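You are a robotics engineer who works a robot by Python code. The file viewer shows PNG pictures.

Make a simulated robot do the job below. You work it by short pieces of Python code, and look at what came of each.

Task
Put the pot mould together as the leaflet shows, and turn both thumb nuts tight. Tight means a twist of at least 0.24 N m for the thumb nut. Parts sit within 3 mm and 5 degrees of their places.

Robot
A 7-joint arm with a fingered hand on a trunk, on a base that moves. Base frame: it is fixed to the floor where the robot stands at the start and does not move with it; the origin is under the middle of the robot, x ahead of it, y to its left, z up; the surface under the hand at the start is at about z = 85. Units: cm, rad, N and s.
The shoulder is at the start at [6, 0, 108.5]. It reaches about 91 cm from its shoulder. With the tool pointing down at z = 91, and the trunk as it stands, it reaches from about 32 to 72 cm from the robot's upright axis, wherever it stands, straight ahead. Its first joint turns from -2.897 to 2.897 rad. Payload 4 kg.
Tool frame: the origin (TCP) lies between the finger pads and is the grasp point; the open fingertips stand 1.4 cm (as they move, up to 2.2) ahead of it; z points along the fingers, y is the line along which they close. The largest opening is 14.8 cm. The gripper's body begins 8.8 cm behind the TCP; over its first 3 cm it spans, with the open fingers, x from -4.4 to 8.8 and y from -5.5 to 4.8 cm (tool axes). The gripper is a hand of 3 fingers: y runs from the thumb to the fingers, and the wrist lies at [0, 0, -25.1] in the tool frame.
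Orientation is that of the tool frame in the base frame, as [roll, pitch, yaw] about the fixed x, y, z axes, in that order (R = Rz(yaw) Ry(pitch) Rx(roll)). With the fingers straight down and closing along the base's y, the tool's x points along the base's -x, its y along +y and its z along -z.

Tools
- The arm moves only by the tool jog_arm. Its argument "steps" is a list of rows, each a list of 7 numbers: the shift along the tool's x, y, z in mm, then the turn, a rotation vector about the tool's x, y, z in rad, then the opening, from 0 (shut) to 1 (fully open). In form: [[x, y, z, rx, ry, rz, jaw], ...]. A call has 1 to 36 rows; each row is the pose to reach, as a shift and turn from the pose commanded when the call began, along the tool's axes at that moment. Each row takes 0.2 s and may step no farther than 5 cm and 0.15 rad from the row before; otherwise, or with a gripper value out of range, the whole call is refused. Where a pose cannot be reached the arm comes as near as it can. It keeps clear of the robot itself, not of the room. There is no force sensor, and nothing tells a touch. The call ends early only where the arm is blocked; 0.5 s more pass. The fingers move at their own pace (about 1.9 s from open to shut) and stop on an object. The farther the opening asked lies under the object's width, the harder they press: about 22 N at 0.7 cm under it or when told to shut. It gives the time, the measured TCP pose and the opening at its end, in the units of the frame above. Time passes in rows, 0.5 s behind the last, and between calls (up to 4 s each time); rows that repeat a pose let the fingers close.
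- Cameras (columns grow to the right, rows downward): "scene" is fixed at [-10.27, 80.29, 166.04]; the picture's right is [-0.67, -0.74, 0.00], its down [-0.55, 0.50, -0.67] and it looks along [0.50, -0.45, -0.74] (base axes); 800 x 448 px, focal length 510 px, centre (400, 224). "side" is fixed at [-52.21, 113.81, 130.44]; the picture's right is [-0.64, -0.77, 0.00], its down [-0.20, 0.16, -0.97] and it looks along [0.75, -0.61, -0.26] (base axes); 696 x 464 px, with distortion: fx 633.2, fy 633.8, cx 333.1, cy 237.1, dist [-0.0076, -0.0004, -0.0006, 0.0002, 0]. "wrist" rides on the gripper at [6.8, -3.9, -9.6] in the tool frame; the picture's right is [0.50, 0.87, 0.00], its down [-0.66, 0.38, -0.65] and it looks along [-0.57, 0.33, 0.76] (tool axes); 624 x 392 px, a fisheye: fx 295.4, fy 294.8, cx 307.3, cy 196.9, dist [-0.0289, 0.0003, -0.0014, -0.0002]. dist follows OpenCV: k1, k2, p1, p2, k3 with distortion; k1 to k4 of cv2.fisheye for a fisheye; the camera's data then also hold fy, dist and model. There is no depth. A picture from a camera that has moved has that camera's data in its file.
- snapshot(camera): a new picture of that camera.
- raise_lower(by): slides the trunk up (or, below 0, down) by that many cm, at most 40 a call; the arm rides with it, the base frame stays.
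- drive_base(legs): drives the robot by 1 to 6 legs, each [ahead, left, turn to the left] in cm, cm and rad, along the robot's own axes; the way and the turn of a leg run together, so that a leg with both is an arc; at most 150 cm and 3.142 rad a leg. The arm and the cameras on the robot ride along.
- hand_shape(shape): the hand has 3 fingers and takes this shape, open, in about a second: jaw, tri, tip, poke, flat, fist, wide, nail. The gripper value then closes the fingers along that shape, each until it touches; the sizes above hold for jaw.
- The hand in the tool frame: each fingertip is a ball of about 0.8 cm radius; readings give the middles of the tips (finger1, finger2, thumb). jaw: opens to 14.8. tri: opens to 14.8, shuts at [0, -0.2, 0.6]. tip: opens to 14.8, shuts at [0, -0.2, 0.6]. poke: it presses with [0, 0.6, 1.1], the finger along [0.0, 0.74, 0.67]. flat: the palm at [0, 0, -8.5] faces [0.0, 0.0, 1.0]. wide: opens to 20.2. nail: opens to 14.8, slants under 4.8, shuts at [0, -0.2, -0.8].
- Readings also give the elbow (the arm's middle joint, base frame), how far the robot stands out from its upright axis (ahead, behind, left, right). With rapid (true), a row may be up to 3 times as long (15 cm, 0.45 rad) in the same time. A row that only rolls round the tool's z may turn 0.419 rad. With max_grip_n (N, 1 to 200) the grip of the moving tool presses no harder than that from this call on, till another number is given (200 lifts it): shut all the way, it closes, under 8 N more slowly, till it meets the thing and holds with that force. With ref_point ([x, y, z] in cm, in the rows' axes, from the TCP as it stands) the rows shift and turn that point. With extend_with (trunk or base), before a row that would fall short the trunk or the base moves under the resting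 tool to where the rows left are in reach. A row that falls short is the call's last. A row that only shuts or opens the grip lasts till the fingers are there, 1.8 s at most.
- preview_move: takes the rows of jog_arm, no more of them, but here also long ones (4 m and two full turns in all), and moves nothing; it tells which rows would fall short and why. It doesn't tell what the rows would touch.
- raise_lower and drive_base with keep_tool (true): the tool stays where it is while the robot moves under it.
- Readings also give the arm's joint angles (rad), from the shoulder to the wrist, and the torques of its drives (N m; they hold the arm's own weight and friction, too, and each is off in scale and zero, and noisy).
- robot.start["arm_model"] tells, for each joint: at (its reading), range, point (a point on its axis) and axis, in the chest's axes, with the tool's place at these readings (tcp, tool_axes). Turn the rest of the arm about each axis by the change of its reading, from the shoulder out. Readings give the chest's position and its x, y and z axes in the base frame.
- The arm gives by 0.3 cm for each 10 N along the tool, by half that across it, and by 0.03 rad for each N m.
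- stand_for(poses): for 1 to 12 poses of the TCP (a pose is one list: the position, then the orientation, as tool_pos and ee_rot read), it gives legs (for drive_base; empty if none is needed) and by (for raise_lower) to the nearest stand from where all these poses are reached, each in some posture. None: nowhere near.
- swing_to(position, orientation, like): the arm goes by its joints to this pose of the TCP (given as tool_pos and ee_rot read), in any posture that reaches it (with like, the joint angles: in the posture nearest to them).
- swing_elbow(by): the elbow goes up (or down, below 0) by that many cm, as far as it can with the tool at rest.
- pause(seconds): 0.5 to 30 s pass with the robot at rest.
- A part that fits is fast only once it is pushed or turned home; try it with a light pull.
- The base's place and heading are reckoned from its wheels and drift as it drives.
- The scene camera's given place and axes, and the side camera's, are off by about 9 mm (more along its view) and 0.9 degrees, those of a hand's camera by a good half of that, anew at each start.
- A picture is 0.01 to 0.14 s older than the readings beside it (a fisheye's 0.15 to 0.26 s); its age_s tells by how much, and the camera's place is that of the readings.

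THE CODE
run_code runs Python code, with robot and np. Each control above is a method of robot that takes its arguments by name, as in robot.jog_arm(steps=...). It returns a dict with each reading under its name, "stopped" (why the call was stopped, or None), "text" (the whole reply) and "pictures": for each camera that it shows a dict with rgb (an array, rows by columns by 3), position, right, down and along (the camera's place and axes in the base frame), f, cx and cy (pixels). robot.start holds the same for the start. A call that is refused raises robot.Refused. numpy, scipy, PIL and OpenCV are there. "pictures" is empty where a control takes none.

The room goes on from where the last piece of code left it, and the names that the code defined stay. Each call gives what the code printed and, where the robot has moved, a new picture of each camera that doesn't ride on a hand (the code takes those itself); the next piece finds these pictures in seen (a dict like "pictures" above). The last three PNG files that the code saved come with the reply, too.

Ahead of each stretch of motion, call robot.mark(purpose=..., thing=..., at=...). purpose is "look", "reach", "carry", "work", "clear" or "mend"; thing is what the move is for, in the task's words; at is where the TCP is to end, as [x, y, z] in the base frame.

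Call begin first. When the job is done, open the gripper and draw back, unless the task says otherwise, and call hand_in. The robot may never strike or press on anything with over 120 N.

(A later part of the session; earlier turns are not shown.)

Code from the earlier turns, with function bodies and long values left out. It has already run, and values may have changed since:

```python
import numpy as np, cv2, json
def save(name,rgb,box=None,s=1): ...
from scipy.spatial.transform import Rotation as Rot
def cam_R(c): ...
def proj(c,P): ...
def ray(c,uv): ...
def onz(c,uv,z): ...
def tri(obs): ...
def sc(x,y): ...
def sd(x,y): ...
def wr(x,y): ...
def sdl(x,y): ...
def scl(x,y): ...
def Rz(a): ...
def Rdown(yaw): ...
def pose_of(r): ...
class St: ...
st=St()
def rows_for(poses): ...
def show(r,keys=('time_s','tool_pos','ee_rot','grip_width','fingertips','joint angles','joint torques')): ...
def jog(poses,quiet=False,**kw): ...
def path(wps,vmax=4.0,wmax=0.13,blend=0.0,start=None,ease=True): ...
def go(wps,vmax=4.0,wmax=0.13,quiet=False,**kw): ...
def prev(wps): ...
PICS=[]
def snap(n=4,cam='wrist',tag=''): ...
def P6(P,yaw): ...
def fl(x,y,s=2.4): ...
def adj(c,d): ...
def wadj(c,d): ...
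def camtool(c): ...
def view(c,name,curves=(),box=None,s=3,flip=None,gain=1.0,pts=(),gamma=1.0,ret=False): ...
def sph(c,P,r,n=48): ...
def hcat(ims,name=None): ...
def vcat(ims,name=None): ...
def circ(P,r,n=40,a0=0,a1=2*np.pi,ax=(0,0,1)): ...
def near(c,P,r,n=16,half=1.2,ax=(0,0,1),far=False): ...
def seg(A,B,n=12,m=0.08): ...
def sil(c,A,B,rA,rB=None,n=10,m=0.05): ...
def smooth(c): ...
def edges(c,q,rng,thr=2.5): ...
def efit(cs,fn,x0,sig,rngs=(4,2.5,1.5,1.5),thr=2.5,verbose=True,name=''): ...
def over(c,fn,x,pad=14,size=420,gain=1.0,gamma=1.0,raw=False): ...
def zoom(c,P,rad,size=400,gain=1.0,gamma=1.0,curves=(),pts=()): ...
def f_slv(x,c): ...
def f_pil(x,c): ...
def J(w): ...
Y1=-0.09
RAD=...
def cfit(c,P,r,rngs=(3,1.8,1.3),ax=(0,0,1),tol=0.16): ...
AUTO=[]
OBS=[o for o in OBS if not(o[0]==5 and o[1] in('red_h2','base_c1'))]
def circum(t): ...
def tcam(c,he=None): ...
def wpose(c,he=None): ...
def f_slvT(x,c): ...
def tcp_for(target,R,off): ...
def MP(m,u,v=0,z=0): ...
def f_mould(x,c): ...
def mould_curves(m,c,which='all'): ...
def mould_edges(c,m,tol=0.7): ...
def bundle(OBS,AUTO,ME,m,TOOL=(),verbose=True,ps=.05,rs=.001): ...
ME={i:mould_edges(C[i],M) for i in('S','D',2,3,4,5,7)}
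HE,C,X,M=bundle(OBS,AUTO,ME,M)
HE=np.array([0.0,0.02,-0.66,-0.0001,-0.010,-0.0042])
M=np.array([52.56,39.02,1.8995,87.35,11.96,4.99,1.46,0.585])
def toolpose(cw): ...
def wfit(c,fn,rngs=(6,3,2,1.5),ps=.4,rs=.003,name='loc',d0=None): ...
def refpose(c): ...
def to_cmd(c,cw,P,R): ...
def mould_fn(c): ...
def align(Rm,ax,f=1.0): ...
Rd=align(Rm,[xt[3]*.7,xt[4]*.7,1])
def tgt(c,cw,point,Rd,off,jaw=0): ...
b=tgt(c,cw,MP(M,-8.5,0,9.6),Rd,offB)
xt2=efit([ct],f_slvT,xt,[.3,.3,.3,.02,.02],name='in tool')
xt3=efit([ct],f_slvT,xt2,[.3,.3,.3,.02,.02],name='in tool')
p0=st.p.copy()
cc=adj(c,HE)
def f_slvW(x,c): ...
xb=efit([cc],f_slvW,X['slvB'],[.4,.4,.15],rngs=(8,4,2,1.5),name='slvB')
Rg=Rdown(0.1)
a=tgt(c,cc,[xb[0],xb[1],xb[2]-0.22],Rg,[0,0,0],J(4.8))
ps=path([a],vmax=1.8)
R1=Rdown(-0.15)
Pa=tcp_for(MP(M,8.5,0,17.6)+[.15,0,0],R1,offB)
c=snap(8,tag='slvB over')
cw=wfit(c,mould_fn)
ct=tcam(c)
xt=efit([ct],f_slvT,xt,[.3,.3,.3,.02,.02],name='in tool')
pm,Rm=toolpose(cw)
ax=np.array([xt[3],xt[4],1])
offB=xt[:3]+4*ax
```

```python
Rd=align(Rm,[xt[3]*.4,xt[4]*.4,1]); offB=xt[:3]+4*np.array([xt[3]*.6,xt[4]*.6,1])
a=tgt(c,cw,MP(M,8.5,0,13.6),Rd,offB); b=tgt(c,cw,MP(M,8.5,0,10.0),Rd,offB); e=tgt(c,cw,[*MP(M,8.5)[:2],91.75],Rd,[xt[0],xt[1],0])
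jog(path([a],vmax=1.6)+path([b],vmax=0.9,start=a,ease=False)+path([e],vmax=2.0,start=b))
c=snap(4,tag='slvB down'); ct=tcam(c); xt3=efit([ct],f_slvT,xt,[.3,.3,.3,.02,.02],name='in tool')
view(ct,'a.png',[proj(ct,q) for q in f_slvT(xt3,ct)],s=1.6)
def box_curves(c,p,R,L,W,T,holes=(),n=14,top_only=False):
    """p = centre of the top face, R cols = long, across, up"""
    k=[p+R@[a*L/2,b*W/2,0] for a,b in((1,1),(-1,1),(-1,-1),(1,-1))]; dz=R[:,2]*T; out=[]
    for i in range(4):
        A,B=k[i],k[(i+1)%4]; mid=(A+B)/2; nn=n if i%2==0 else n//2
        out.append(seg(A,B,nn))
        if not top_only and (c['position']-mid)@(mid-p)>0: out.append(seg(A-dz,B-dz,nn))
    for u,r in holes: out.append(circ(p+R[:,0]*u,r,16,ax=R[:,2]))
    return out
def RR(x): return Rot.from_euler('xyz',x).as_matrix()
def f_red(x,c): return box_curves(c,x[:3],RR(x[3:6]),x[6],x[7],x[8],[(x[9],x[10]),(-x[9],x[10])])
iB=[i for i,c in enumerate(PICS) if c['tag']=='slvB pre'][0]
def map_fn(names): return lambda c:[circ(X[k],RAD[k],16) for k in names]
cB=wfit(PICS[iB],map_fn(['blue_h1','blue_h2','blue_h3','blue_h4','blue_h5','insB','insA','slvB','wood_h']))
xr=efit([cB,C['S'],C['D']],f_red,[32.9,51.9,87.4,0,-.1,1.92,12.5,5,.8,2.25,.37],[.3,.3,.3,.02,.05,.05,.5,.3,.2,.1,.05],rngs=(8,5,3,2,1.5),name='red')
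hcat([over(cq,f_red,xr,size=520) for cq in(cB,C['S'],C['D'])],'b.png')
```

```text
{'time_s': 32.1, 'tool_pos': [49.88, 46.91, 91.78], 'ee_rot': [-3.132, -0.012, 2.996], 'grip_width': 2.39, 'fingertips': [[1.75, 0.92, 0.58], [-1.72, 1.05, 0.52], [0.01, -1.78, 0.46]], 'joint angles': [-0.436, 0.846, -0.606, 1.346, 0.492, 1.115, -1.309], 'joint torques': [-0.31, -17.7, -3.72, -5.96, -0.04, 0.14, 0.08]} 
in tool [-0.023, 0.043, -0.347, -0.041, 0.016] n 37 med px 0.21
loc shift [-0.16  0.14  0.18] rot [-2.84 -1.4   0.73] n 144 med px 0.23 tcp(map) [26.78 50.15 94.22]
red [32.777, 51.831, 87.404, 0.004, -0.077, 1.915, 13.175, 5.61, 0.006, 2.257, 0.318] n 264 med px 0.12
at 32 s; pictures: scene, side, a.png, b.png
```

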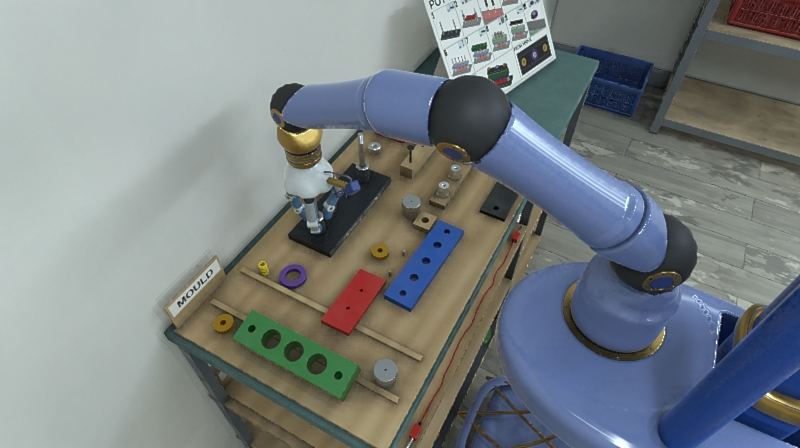

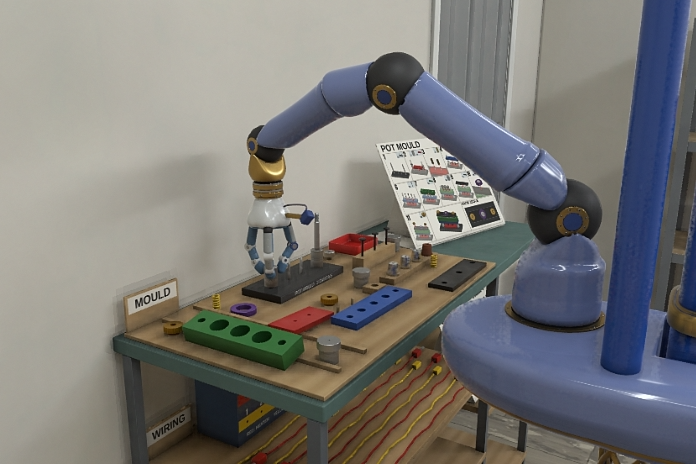

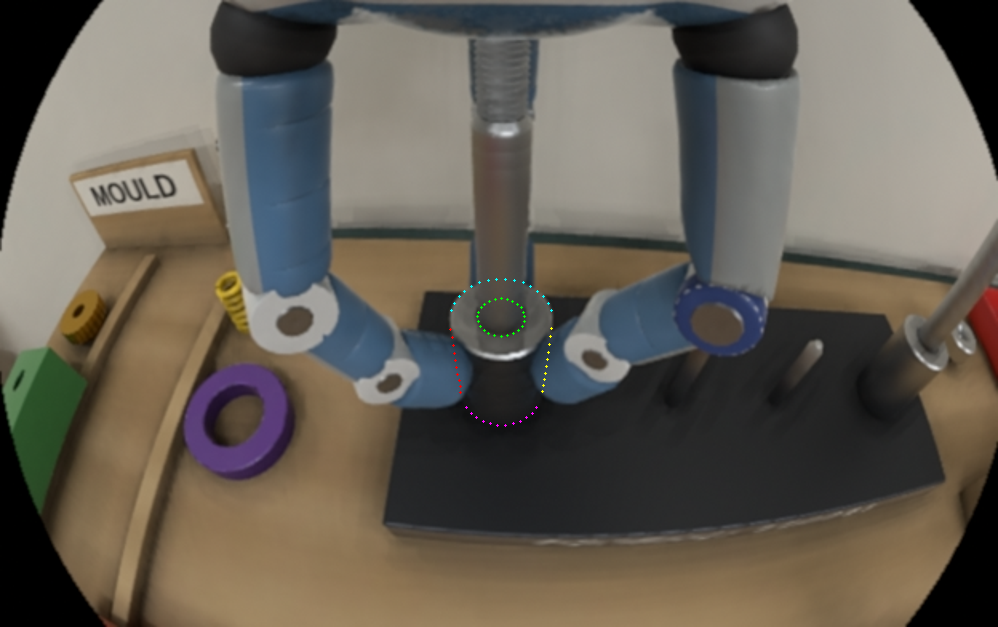

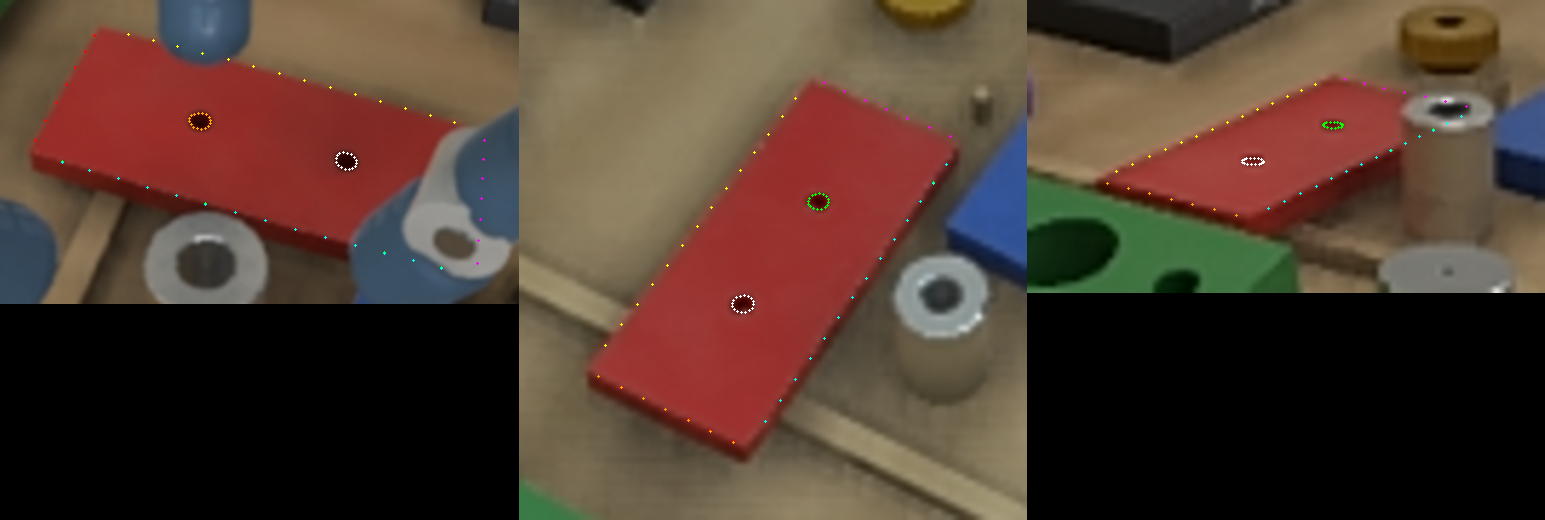

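```python
xr[8]=1.0
xr=efit([cB,C['S'],C['D']],f_red,xr,[.1,.1,.1,.02,.02,.02,.1,.1,.05,.05,.05],rngs=(2,1.5,1.2),name='red')
A=tri([(C['S'],sc(322,659)),(C['D'],sd(229,467))]); B=tri([(C['S'],sc(952,966)),(C['D'],sd(947,650)),(cB,fl(497,916))]); print(A,B)
def f_rail(x,c): return box_curves(c,x[:3],RR([0,0,x[3]]),x[4],x[5],x[6],n=40)
mid=(A[0]+B[0])/2; d=A[0]-B[0]
xrl=efit([cB,C['S'],C['D']],f_rail,[*mid,np.arctan2(d[1],d[0]),np.linalg.norm(d),1.0,.8],[.3,.3,.1,.02,.3,.1,.08],rngs=(3,2,1.5),name='rail')
def f_blue(x,c): return box_curves(c,x[:3],RR([0,0,x[3]]),x[4],x[5],x[6],[(8.5,.62),(-8.5,.62),(4.5,.79),(0,.79),(-4.5,.79)],n=20)
xbl=efit([cB,C[3],C[4],C['S'],C['D']],f_blue,[*X['blue_h3'],1.857,21.5,5.6,1.5],[.2,.2,.1,.02,.3,.2,.05],rngs=(3,2,1.5),name='blue')
Rr=RR(xr[3:6])
def inred(P): return (np.asarray(P)-xr[:3])@Rr
for s in(-10,-5,0,5): print('rail',inred(xrl[:3]+s*RR([0,0,xrl[3]])[:,0]))
for a_,b_ in((1,1),(1,-1)): print('blue corner',inred(xbl[:3]+RR([0,0,xbl[3]])@[a_*xbl[4]/2,b_*xbl[5]/2,0]))
print('nutA',inred(X['nutA']),'ring',inred(X['ring']))
vcat([hcat([over(cq,f_rail,xrl,size=500) for cq in(cB,C['S'],C['D'])]),hcat([over(cq,f_blue,xbl,size=500) for cq in(cB,C['S'],C['D'])])],'a.png')
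sdn=snap(3,'side'); scn=snap(3,'scene')
hcat([view(sdn,None,box=(230,170,330,290),s=7,ret=True),view(scn,None,box=(270,130,380,250),s=7,ret=True)],'b.png')
```

```text
red [32.784, 51.833, 87.396, -0.002, -0.078, 1.915, 13.176, 5.583, 0.942, 2.258, 0.317] n 246 med px 0.13
(array([53.25, 62.74, 86.15]), [0.03, 0.03]) (array([17.04, 50.67, 86.67]), [0.22, 0.15, 0.15])
rail [35.065, 56.701, 86.202, 0.326, 38.269, 0.881, 0.249] n 401 med px 0.39
blue [30.357, 36.483, 87.297, 1.854, 21.046, 5.644, 1.361] n 754 med px 0.12
rail [ 3.89  6.21 -1.49]
rail [ 3.8   1.21 -1.49]
rail [ 3.71 -3.79 -1.49]
rail [ 3.62 -8.79 -1.5 ]
blue corner [-2.95  9.64  0.15]
blue corner [-3.29  4.01  0.17]
nutA [-11.62  -1.35   1.  ] ring [  0.39 -13.13  -0.57]
at 32 s; pictures: a.png, b.png
```

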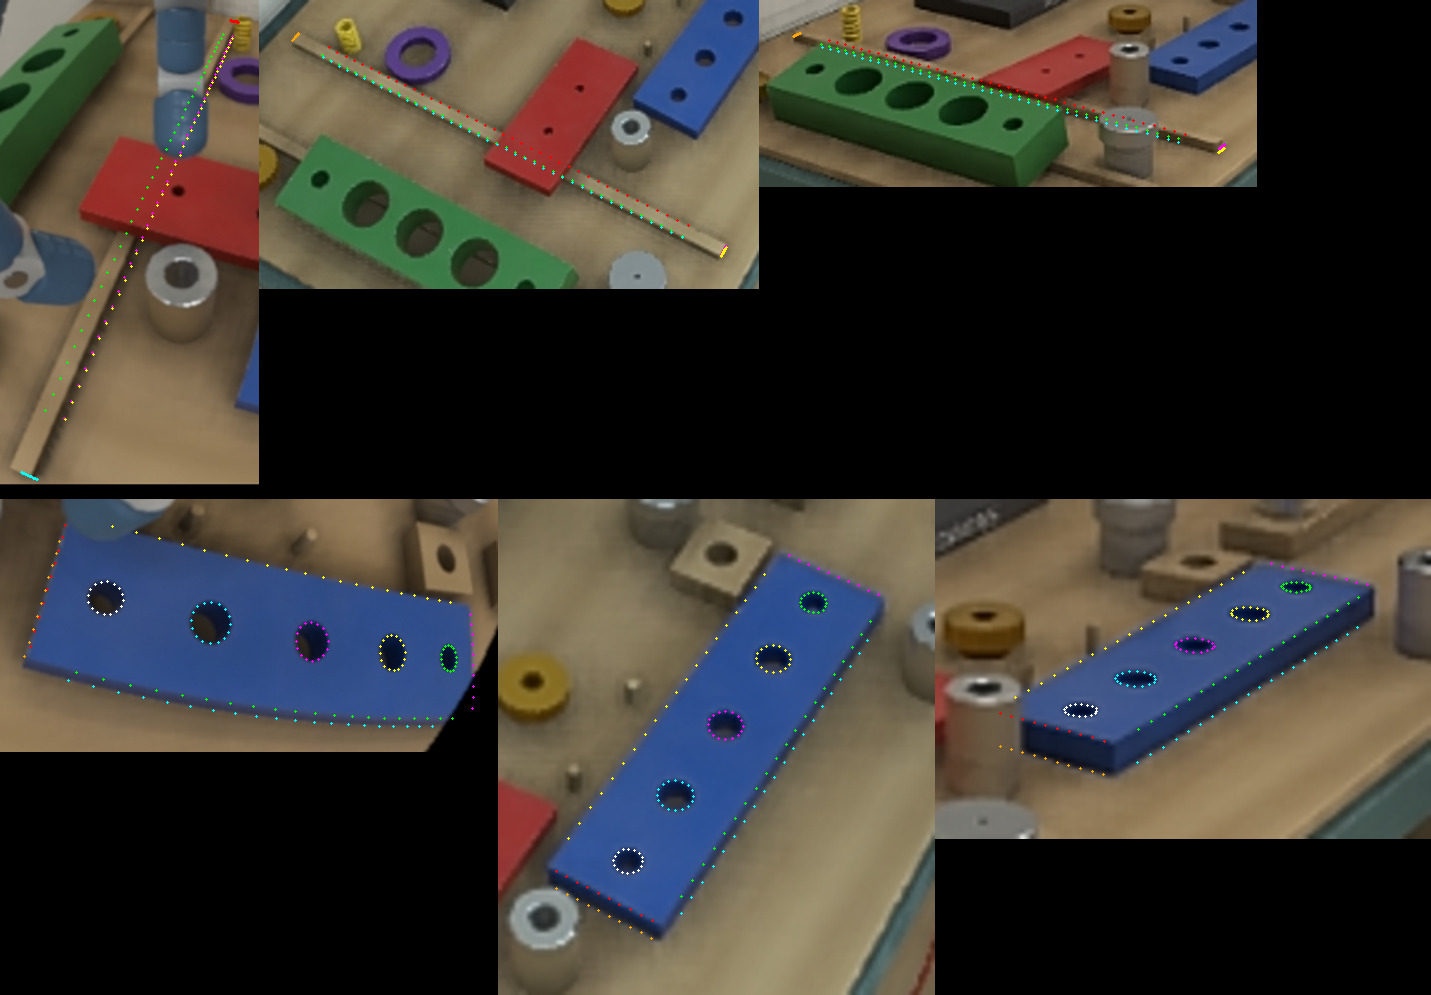

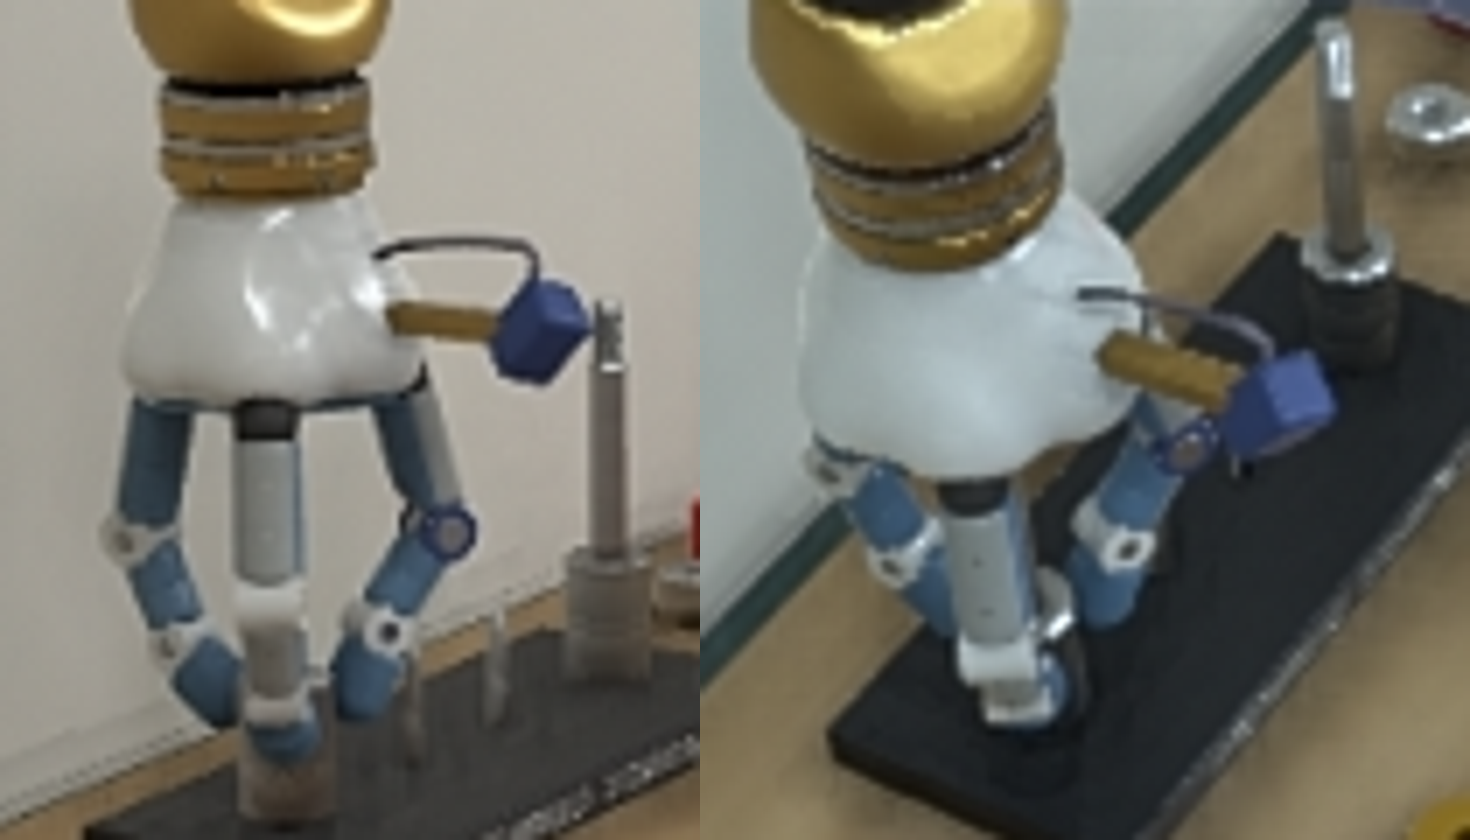

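```python
xr[8]=1.0; ZT=85.88
def plateR(Rp):
    """tool axes for a plate whose axes are (long->left, across->near, up): thumb on the near side"""
    return np.stack([Rp[:,0],-Rp[:,1],-Rp[:,2]],1)
Rg=plateR(RR(xr[3:6]))
offR=np.array([0.8,-1.3,0.6-0.25])      # centre of the plate's top face in the tool frame
Pg=tcp_for(xr[:3],Rg,offR)
robot.mark(purpose='clear',thing='second spacer sleeve',at=[49.9,47.0,102.3])
p0=st.p.copy()
jog([(p0,st.R,J(4.6))]+path([(p0+[0,0,10.5],st.R,J(6.0))],vmax=3.5,start=(p0,st.R,J(4.6))),quiet=True)
robot.mark(purpose='reach',thing='red ejector plate',at=[float(v) for v in Pg])
go([((42,48.5,102),Rdown(-0.55),J(8)),(Pg-Rg[:,2]*4.5+[.15,-.12,-.1],Rg,J(10.3))])
c=snap(6,tag='red pre'); cc=adj(c,HE)
xr1=efit([cc],f_red,xr,[.4,.4,.3,.006,.006,.02,.005,.005,.005,.002,.01],rngs=(8,5,3,2,1.5),name='red')
view(cc,'a.png',[proj(cc,q) for q in f_red(xr1,cc)],s=2.4)
```

```text
{'time_s': 37.0, 'tool_pos': [34.48, 50.89, 92.08], 'ee_rot': [-3.14, -0.075, 1.917], 'grip_width': 10.1, 'fingertips': [[5.1, 3.03, 0.55], [-5.11, 2.98, 0.65], [-0.01, -5.93, 0.56]], 'joint angles': [-0.904, 0.599, -0.831, 1.901, 0.656, 0.909, -0.264], 'joint torques': [0.32, -12.22, -3.33, -4.55, 0.18, 0.01, 0.04]} 
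Traceback (most recent call last):
  File "code26", line 15, in <module>
    xr1=efit([cc],f_red,xr,[.4,.4,.3,.006,.006,.02,.005,.005,.005,.002,.01],rngs=(8,5,3,2,1.5),name='red')
  File "code13", line 48, in efit
    s=least_squares(res,x,loss=rho,f_scale=max(1.0,rng*0.6),x_scale=sig); x=s.x
  File "code13", line 42, in res
    for cv,(e,nn,ok) in zip(fn(x,c),Ec): out.append((((proj(c,cv)-e)*nn).sum(1))[ok]/0.35)
                                                       ~~~~~~~~~~^~
ValueError: operands could not be broadcast together with shapes (7,2) (16,2)
at 37 s; pictures: scene, side
```

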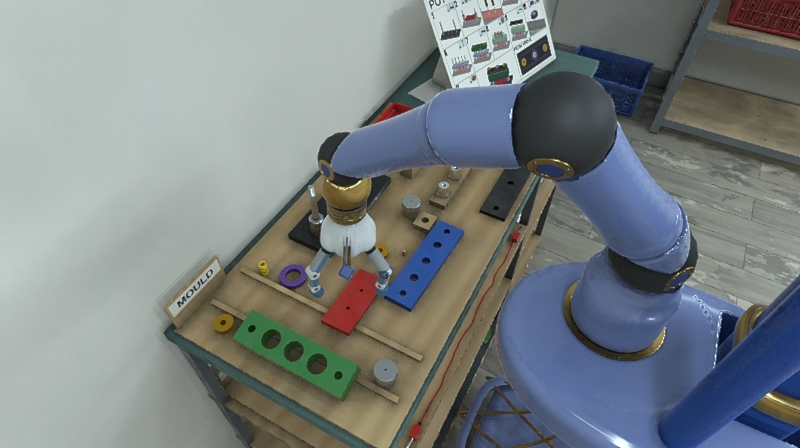

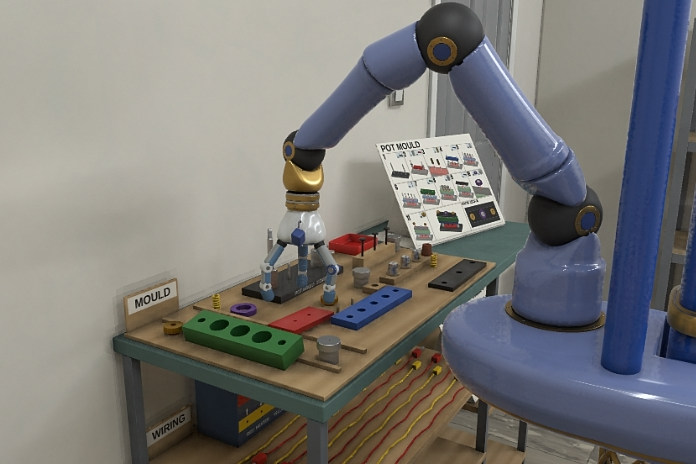

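```python
def box_curves(c,p,R,L,W,T,holes=(),n=14,top_only=False):
    k=[p+R@[a*L/2,b*W/2,0] for a,b in((1,1),(-1,1),(-1,-1),(1,-1))]; dz=R[:,2]*T; out=[]
    for i in range(4):
        A,B=k[i],k[(i+1)%4]; mid=(A+B)/2; nn=n if i%2==0 else n//2
        out.append(seg(A,B,nn))
        o=(mid-p)/np.linalg.norm(mid-p); d=c['position']-mid
        if not top_only: out.append(seg(A-dz,B-dz,nn) if (d@o)/np.linalg.norm(d)>0.17 else seg(A,B,nn,0.11))
    for u,r in holes: out.append(circ(p+R[:,0]*u,r,16,ax=R[:,2]))
    return out
xr1=efit([cc],f_red,xr,[.4,.4,.3,.006,.006,.02,.005,.005,.005,.002,.01],rngs=(8,5,3,2,1.5),name='red')
view(cc,'a.png',[proj(cc,q) for q in f_red(xr1,cc)],s=2.4)
print(xr1[:6]-xr[:6])
```

```text
red [32.801, 51.63, 87.333, 0.003, -0.082, 1.916, 13.176, 5.585, 1.0, 2.258, 0.339] n 111 med px 0.12
[ 0.02 -0.2  -0.06  0.   -0.    0.  ]
at 37 s; pictures: a.png
```

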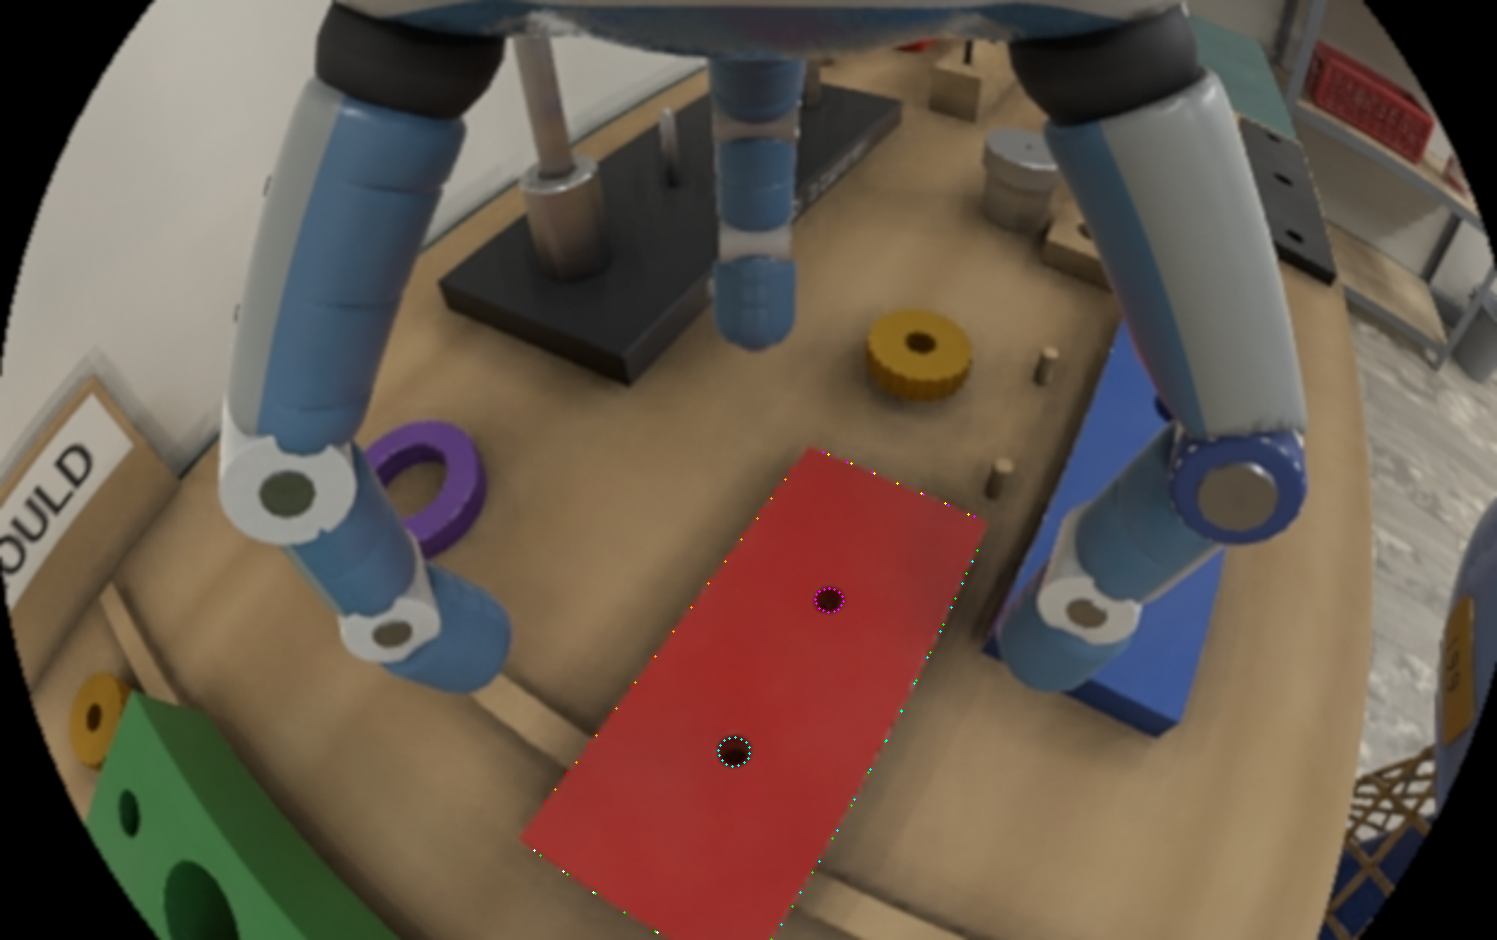

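```python
Rg=plateR(RR(xr1[3:6]))
a=tgt(c,cc,xr1[:3],Rg,offR,J(9.8))
jog(path([a],vmax=1.6)+[(a[0],a[1],0.0)],max_grip_n=16)
def fplateT(dims,holes):
    L,W,T=dims
    def fn(x,c):
        Rp=Rot.from_rotvec(x[3:6]).as_matrix()@np.diag([1.,-1,-1])
        return box_curves(c,x[:3],Rp,L,W,T,holes,n=20)
    return fn
def RpT(x): return Rot.from_rotvec(x[3:6]).as_matrix()@np.diag([1.,-1,-1])
f_redT=fplateT((13.18,5.585,1.0),[(2.255,.335),(-2.255,.335)])
c=snap(6,tag='red grip'); ct=tcam(c)
xt=efit([ct],f_redT,[*offR,0,0,0],[.5,.5,.3,.03,.03,.05],rngs=(10,6,3,2,1.5),name='red in tool')
view(ct,'a.png',[proj(ct,q) for q in f_redT(xt,ct)]+[sph(ct,t,.8) for t in st.last['fingertips']],s=2.4)
```

```text
{'time_s': 40.4, 'tool_pos': [34.43, 51.37, 87.55], 'ee_rot': [-3.134, -0.083, 1.913], 'grip_width': 6.63, 'fingertips': [[2.93, 2.13, 0.38], [-2.48, 2.09, 0.48], [0.02, -4.47, 0.43]], 'joint angles': [-0.86, 0.686, -0.766, 1.918, 0.761, 0.838, -0.335], 'joint torques': [-0.11, -11.28, -3.82, -3.6, -0.2, 0.22, 0.01]} 
red in tool [0.853, -1.209, 0.318, -0.007, -0.001, 0.002] n 136 med px 0.21
at 40 s; pictures: scene, side, a.png
```

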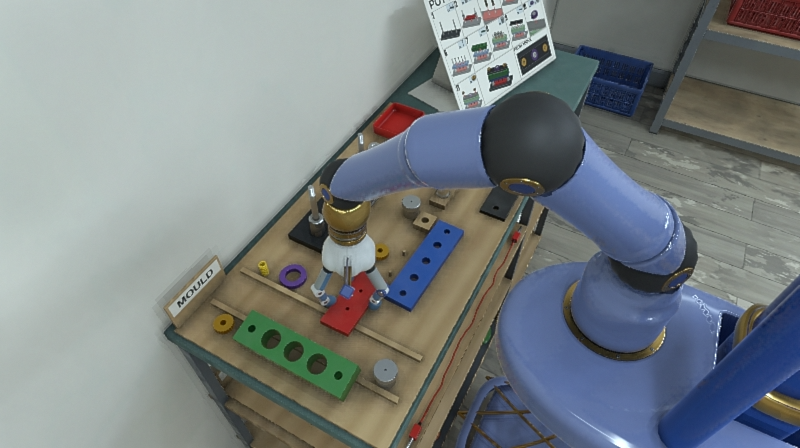

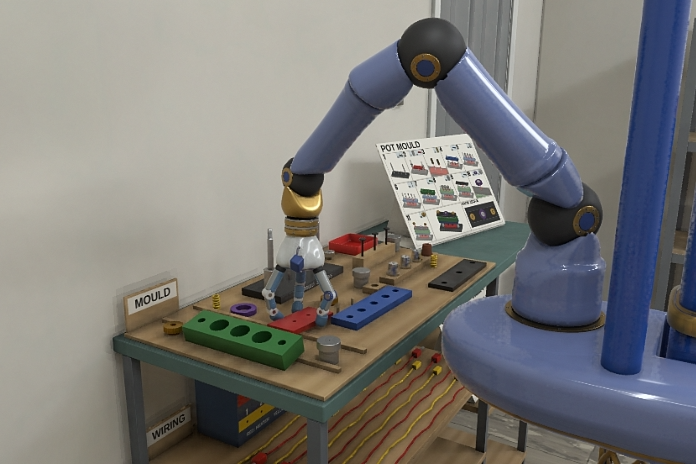

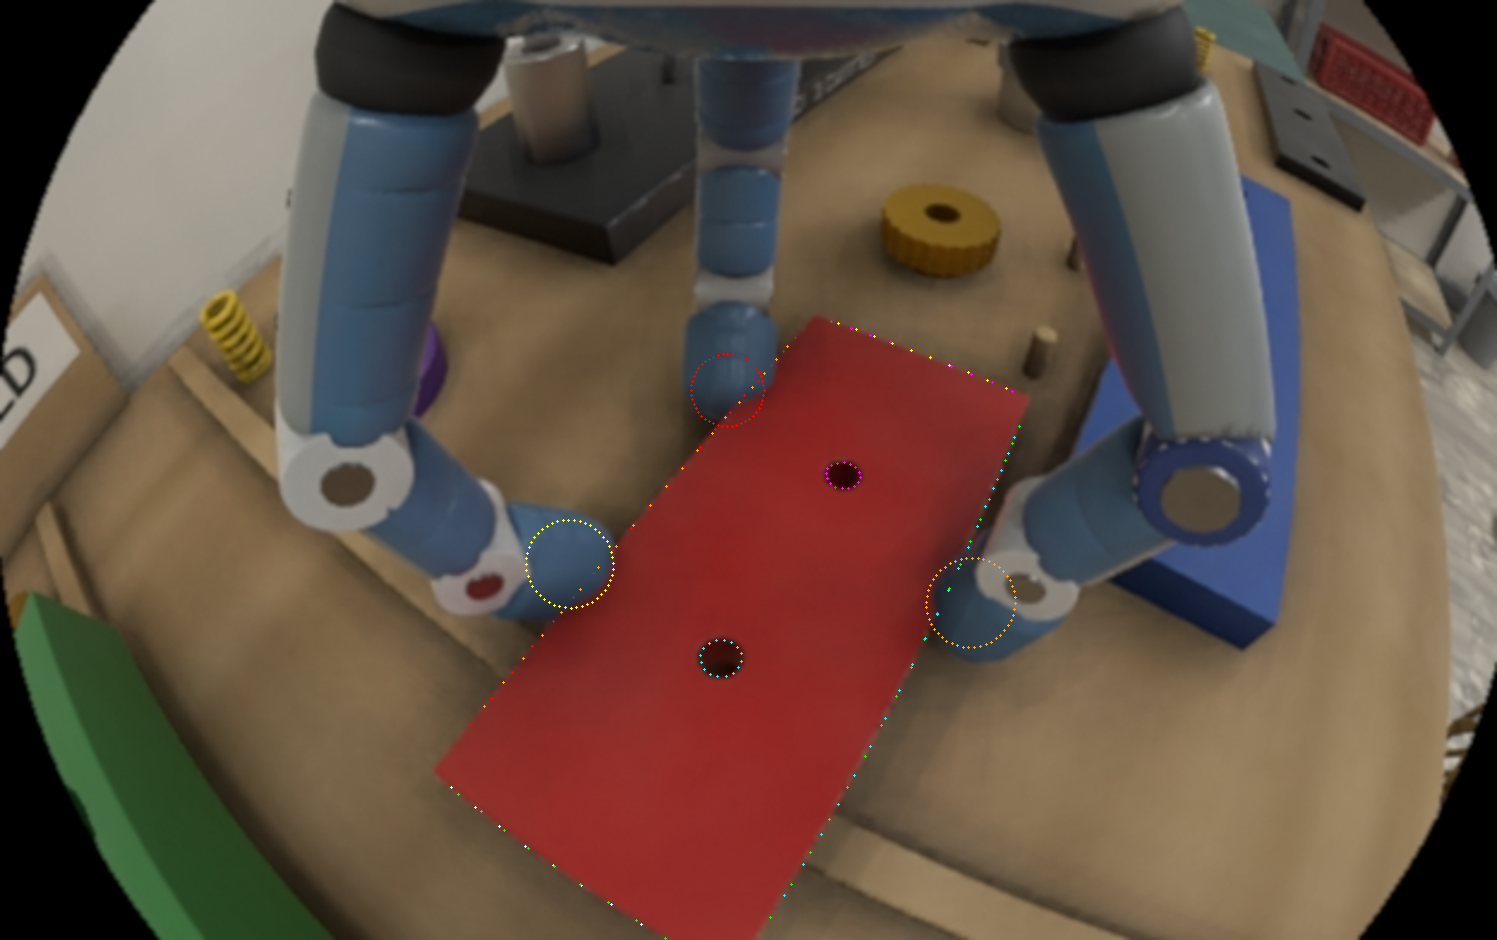

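```python
RM=RR([0,0,M[2]])          # plate axes when in place
def plate_tool(Ptop,xt,Rp=None):
    """tool pose that puts the held plate's top centre at Ptop, level and along the mould"""
    Rp=RM if Rp is None else Rp
    R=Rp@RpT(xt).T; return np.asarray(Ptop)-R@xt[:3],R
Pa,Ra=plate_tool(MP(M,0,0,8.0),xt); Pa=Pa+[.15,-.05,0]
robot.mark(purpose='carry',thing='red ejector plate',at=[float(v) for v in plate_tool(MP(M,0,0,1.0),xt)[0]])
go([(st.p+[0,0,2.5],st.R,0)],vmax=1.2)
c=snap(3,tag='red lifted'); ct=tcam(c); xt=efit([ct],f_redT,xt,[.5,.5,.3,.05,.05,.05],rngs=(8,4,2,1.5),name='red in tool')
view(ct,'b.png',[proj(ct,q) for q in f_redT(xt,ct)],s=1.6)
assert abs(xt[2]-0.32)<0.3 and np.abs(xt[3:]).max()<0.06
go([((36.5,48.5,97),Ra,0),((44,40,102.5),Ra,0),(Pa+[0,0,7],Ra,0),(Pa,Ra,0)],vmax=3.2)
def mould2_fn(c):
    out=mould_curves(M,c)
    for u in(8.5,-8.5): out+=[circ(MP(M,u,0,4.0),1.39,20)]
    return out
c=snap(8,tag='red over'); cw=wfit(c,mould2_fn)
ct=tcam(c); xt=efit([ct],f_redT,xt,[.3,.3,.3,.05,.05,.05],name='red in tool')
view(cw,'a.png',[proj(cw,q) for q in mould2_fn(cw)]+[proj(ct,q) for q in f_redT(xt,ct)],s=2.4,gamma=.7,pts=[proj(cw,MP(M,u,0,3.9)) for u in(2.25,-2.25)])
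pm,Rm=toolpose(cw)
def inM(P): d=np.asarray(P)-MP(M,0,0,0); return np.array([d@RM[:,0],-d@RM[:,1],d[2]])
print('plate in mould',inM(pm+Rm@xt[:3]),Rot.from_matrix(RM.T@Rm@RpT(xt)).as_rotvec()*1000)
```

```text
{'time_s': 41.7, 'tool_pos': [34.14, 51.29, 89.98], 'ee_rot': [-3.137, -0.081, 1.916], 'grip_width': 6.72, 'fingertips': [[3.05, 1.77, 0.51], [-2.63, 1.84, 0.47], [-0.03, -4.83, 0.59]], 'joint angles': [-0.89, 0.639, -0.801, 1.911, 0.707, 0.878, -0.295], 'joint torques': [0.22, -12.42, -3.71, -5.1, 0.14, 0.15, 0.06]} 
red in tool [0.837, -1.479, 0.482, -0.014, -0.023, 0.006] n 136 med px 0.18
{'time_s': 44.8, 'tool_pos': [53.96, 38.51, 95.65], 'ee_rot': [-3.129, 0.001, 1.9], 'grip_width': 6.71, 'fingertips': [[3.24, 1.75, 0.49], [-2.55, 1.81, 0.38], [-0.03, -4.83, 0.59]], 'joint angles': [-0.354, 0.899, -0.834, 1.241, 0.648, 1.281, -0.447], 'joint torques': [-0.46, -17.76, -5.08, -5.23, -0.03, 0.07, 0.09]} 
loc shift [0.07 0.05 0.29] rot [0.02 1.71 3.82] n 28 med px 0.34 tcp(map) [54.01 38.63 96.01]
red in tool [0.926, -1.587, 0.447, -0.01, -0.022, -0.01] n 131 med px 0.15
plate in mould [ 0.08 -0.35  8.23] [ 2.95 22.44 14.24]
at 45 s; pictures: scene, side, b.png, a.png
```

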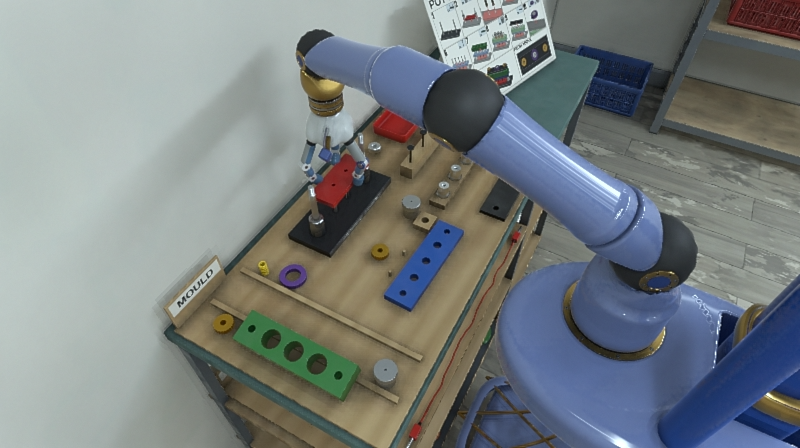

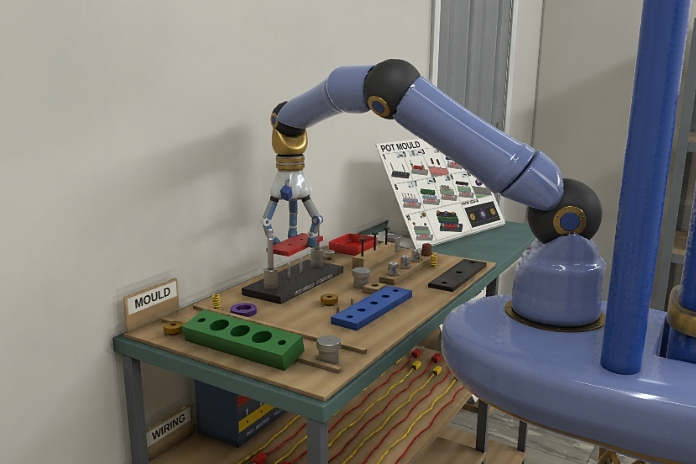

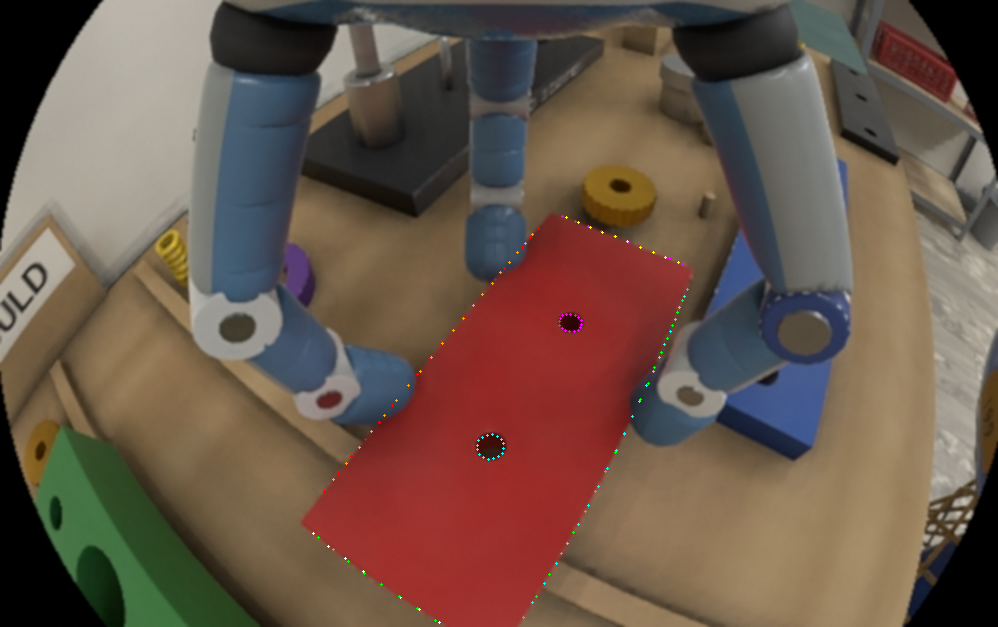

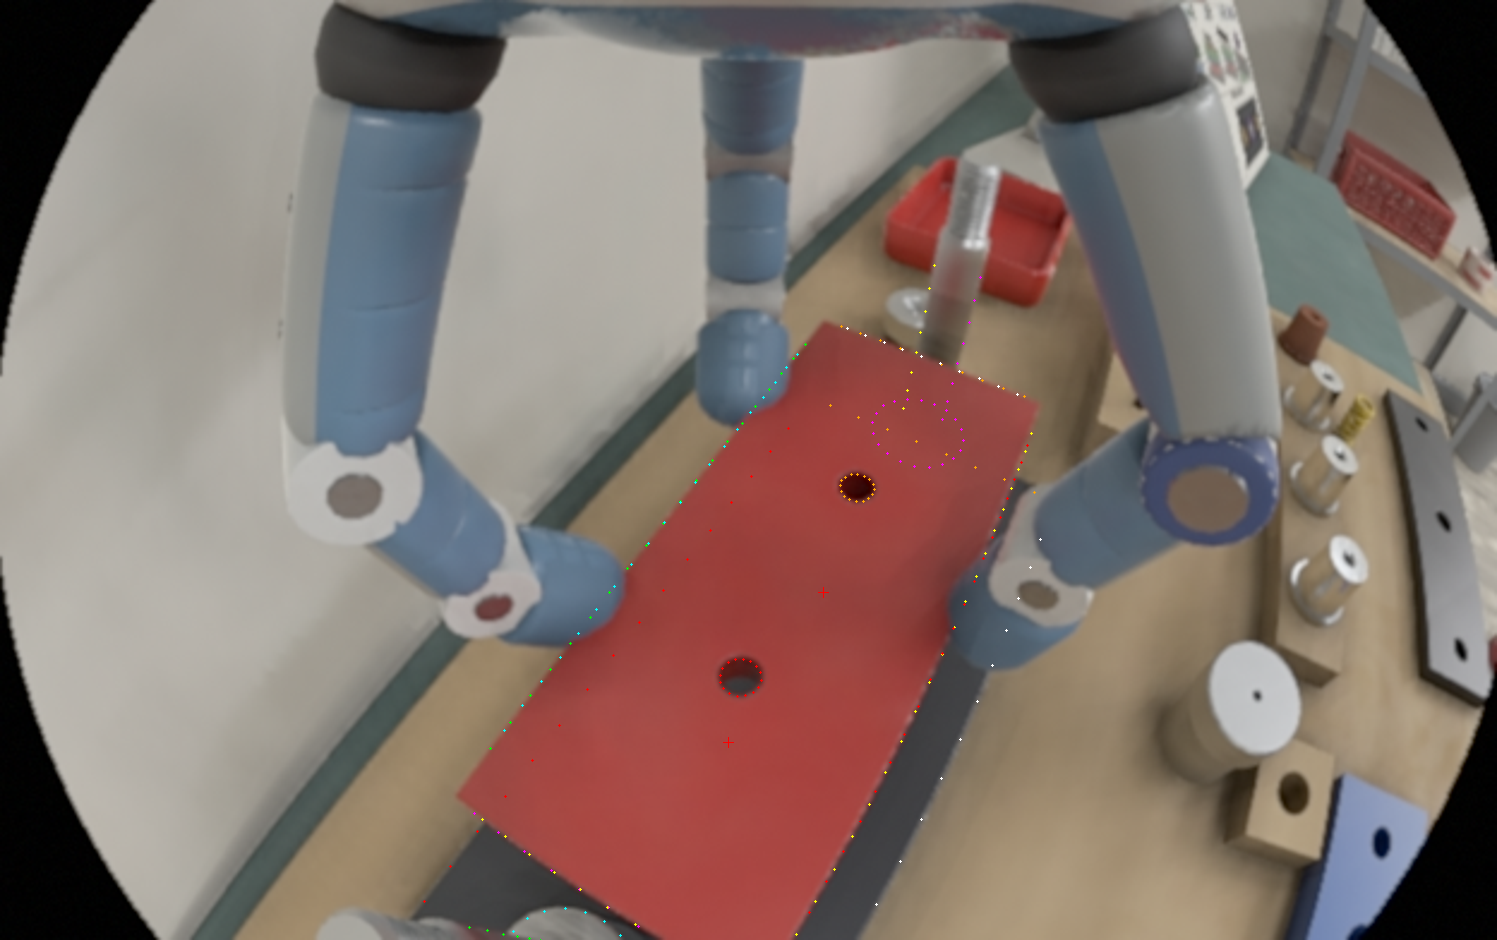

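```python
def idx(tag): return [i for i,c in enumerate(PICS) if c['tag']==tag][-1]
GONE={'slvA','slvB','red_h1','red_h2'}
def autofeat(i,cw,skip=()):
    out=[]
    for k,r in RAD.items():
        if k in GONE or k in skip or k not in X: continue
        f=cfit(cw,X[k],r,rngs=(4,2,1.3),tol=.1)
        if f is not None: out.append((i,k,proj(cw,f[0])[0]))
    print(i,PICS[i]['tag'],[o[1] for o in out]); return out
for t in('slvA on','slvB pre','slvB over','red pre','red grip','red over'):
    i=idx(t); AUTO=[a for a in AUTO if a[0]!=i]+autofeat(i,adj(PICS[i],HE))
for t in('slvB over','red pre'):
    i=idx(t); ME[i]=mould_edges(adj(PICS[i],HE),M)
HEb,C,X,M=bundle(OBS,AUTO,ME,M,ps=.15,rs=.003)
RM=RR([0,0,M[2]])
```

```text
8 slvA on ['ej2']
10 slvB pre ['blue_h1', 'blue_h2', 'blue_h3', 'blue_h4', 'insB', 'wood_h']
12 slvB over ['nutB', 'ej1']
16 red pre ['top_h1', 'top_h2', 'nutA', 'nutB']
17 red grip ['nutA']
19 red over ['top_h3', 'top_h2', 'insA', 'wood_h', 'core1', 'core2', 'core3']
rms 0.46400760152484394
handeye [ 0.05 -0.05 -0.73] [ -0.48 -10.84  -3.5 ] +- [0.11 0.19 0.23] [1.45 1.96 2.08]
0 start [ 0.12  0.11 -0.04] [-0.49 -0.17 -1.2 ]
2 after drive [-0.02 -0.08 -0.03] [ 2.93 -1.37 -0.83]
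3 way1 [ 0.01 -0.06 -0.12] [2.3  0.97 0.54]
4 way2 [0.08 0.   0.03] [ 1.57 -1.64 -1.77]
5 slvA pre [0.18 0.01 0.05] [-2.71  5.66  2.32]
7 slvA over [-0.27  0.04  0.1 ] [-1.55 -0.07 -0.03]
8 slvA on [ 0.1  -0.06  0.07] [-0.79 -0.84  0.34]
10 slvB pre [-0.05  0.03  0.11] [-1.58 -2.37  2.54]
12 slvB over [-0.13  0.08  0.08] [ 1.6   0.05 -0.93]
16 red pre [ 0.01 -0.    0.02] [ 1.07 -1.25 -1.61]
17 red grip [-0.04  0.01 -0.06] [ 0.39  0.41 -0.21]
19 red over [ 0.07 -0.01 -0.  ] [ 1.53 -0.23  0.13]
mould [52.4929, 38.9915, 1.8982, 87.358, 11.9566, 4.9913, 1.4558, 0.586]
at 45 s; pictures: none, as the robot has not moved
```

```python
HE=HEb.copy()
def fixed(n=4):
    out=[]
    for k,cam in(('S','scene'),('D','side')):
        a=[robot.snapshot(camera=cam)['pictures'][cam]['rgb'].astype(np.float32) for i in range(n)]
        c={q:v for q,v in C[k].items() if q!='_s'}; c['rgb']=np.mean(a,0); out.append(c)
    return out
def inM(P): d=np.asarray(P)-MP(M,0,0,0); return np.array([d@RM[:,0],-d@RM[:,1],d[2]])
def fplateW(dims,holes):
    L,W,T=dims
    return lambda x,c: box_curves(c,MP(M,x[0],x[1],x[2]),RM@Rot.from_rotvec(x[3:6]).as_matrix(),L,W,T,holes,n=20)
f_redW=fplateW((13.18,5.585,1.0),[(2.255,.335),(-2.255,.335)])
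fx=fixed()
xw=efit(fx,f_redW,[0,-.3,8.2,0,.02,.01],[.4,.4,.4,.04,.04,.04],name='fixed cams: u,v,z,rot')
c=PICS[idx('red over')]
def pil_top(c,u,z0=8.5):
    return sil(c,MP(M,u,0,z0),MP(M,u,0,10.1),.586,n=8)+sil(c,MP(M,u,0,10.9),MP(M,u,0,12.2),.47,n=6)
def fn(c):
    return pil_top(c,-8.5,8.3)+[seg(MP(M,-1,-M[5],0),MP(M,7,-M[5],0),16),circ(MP(M,8.5,0,4),1.39,10,M[2]+np.pi-.7,M[2]+np.pi+.7)]+map_fn(['insA','wood_h','core1','core2','core3','top_h2','top_h3','blue_h5'])(c)
cw=wfit(c,fn); ct=tcam(c); xt=efit([ct],f_redT,xt,[.3,.3,.3,.05,.05,.05],name='red in tool'); pm,Rm=toolpose(cw)
print('wrist: plate in mould',inM(pm+Rm@xt[:3]),Rot.from_matrix(RM.T@Rm@RpT(xt)).as_rotvec()*1000)
view(cw,'a.png',[proj(cw,q) for q in fn(cw)],s=2.4)
hcat([over(q,f_redW,xw,pad=30,size=700) for q in fx],'b.png')
```

```text
fixed cams: u,v,z,rot [0.138, -0.277, 7.86, 0.003, 0.022, 0.014] n 278 med px 0.17
loc shift [ 0.07 -0.06 -0.11] rot [0.17 2.32 0.85] n 174 med px 0.22 tcp(map) [53.98 38.51 95.61]
red in tool [1.029, -1.596, 0.432, -0.01, -0.023, -0.009] n 131 med px 0.15
wrist: plate in mould [ 0.09 -0.35  7.84] [ 3.49 22.52 11.48]
at 45 s; pictures: a.png, b.png
```

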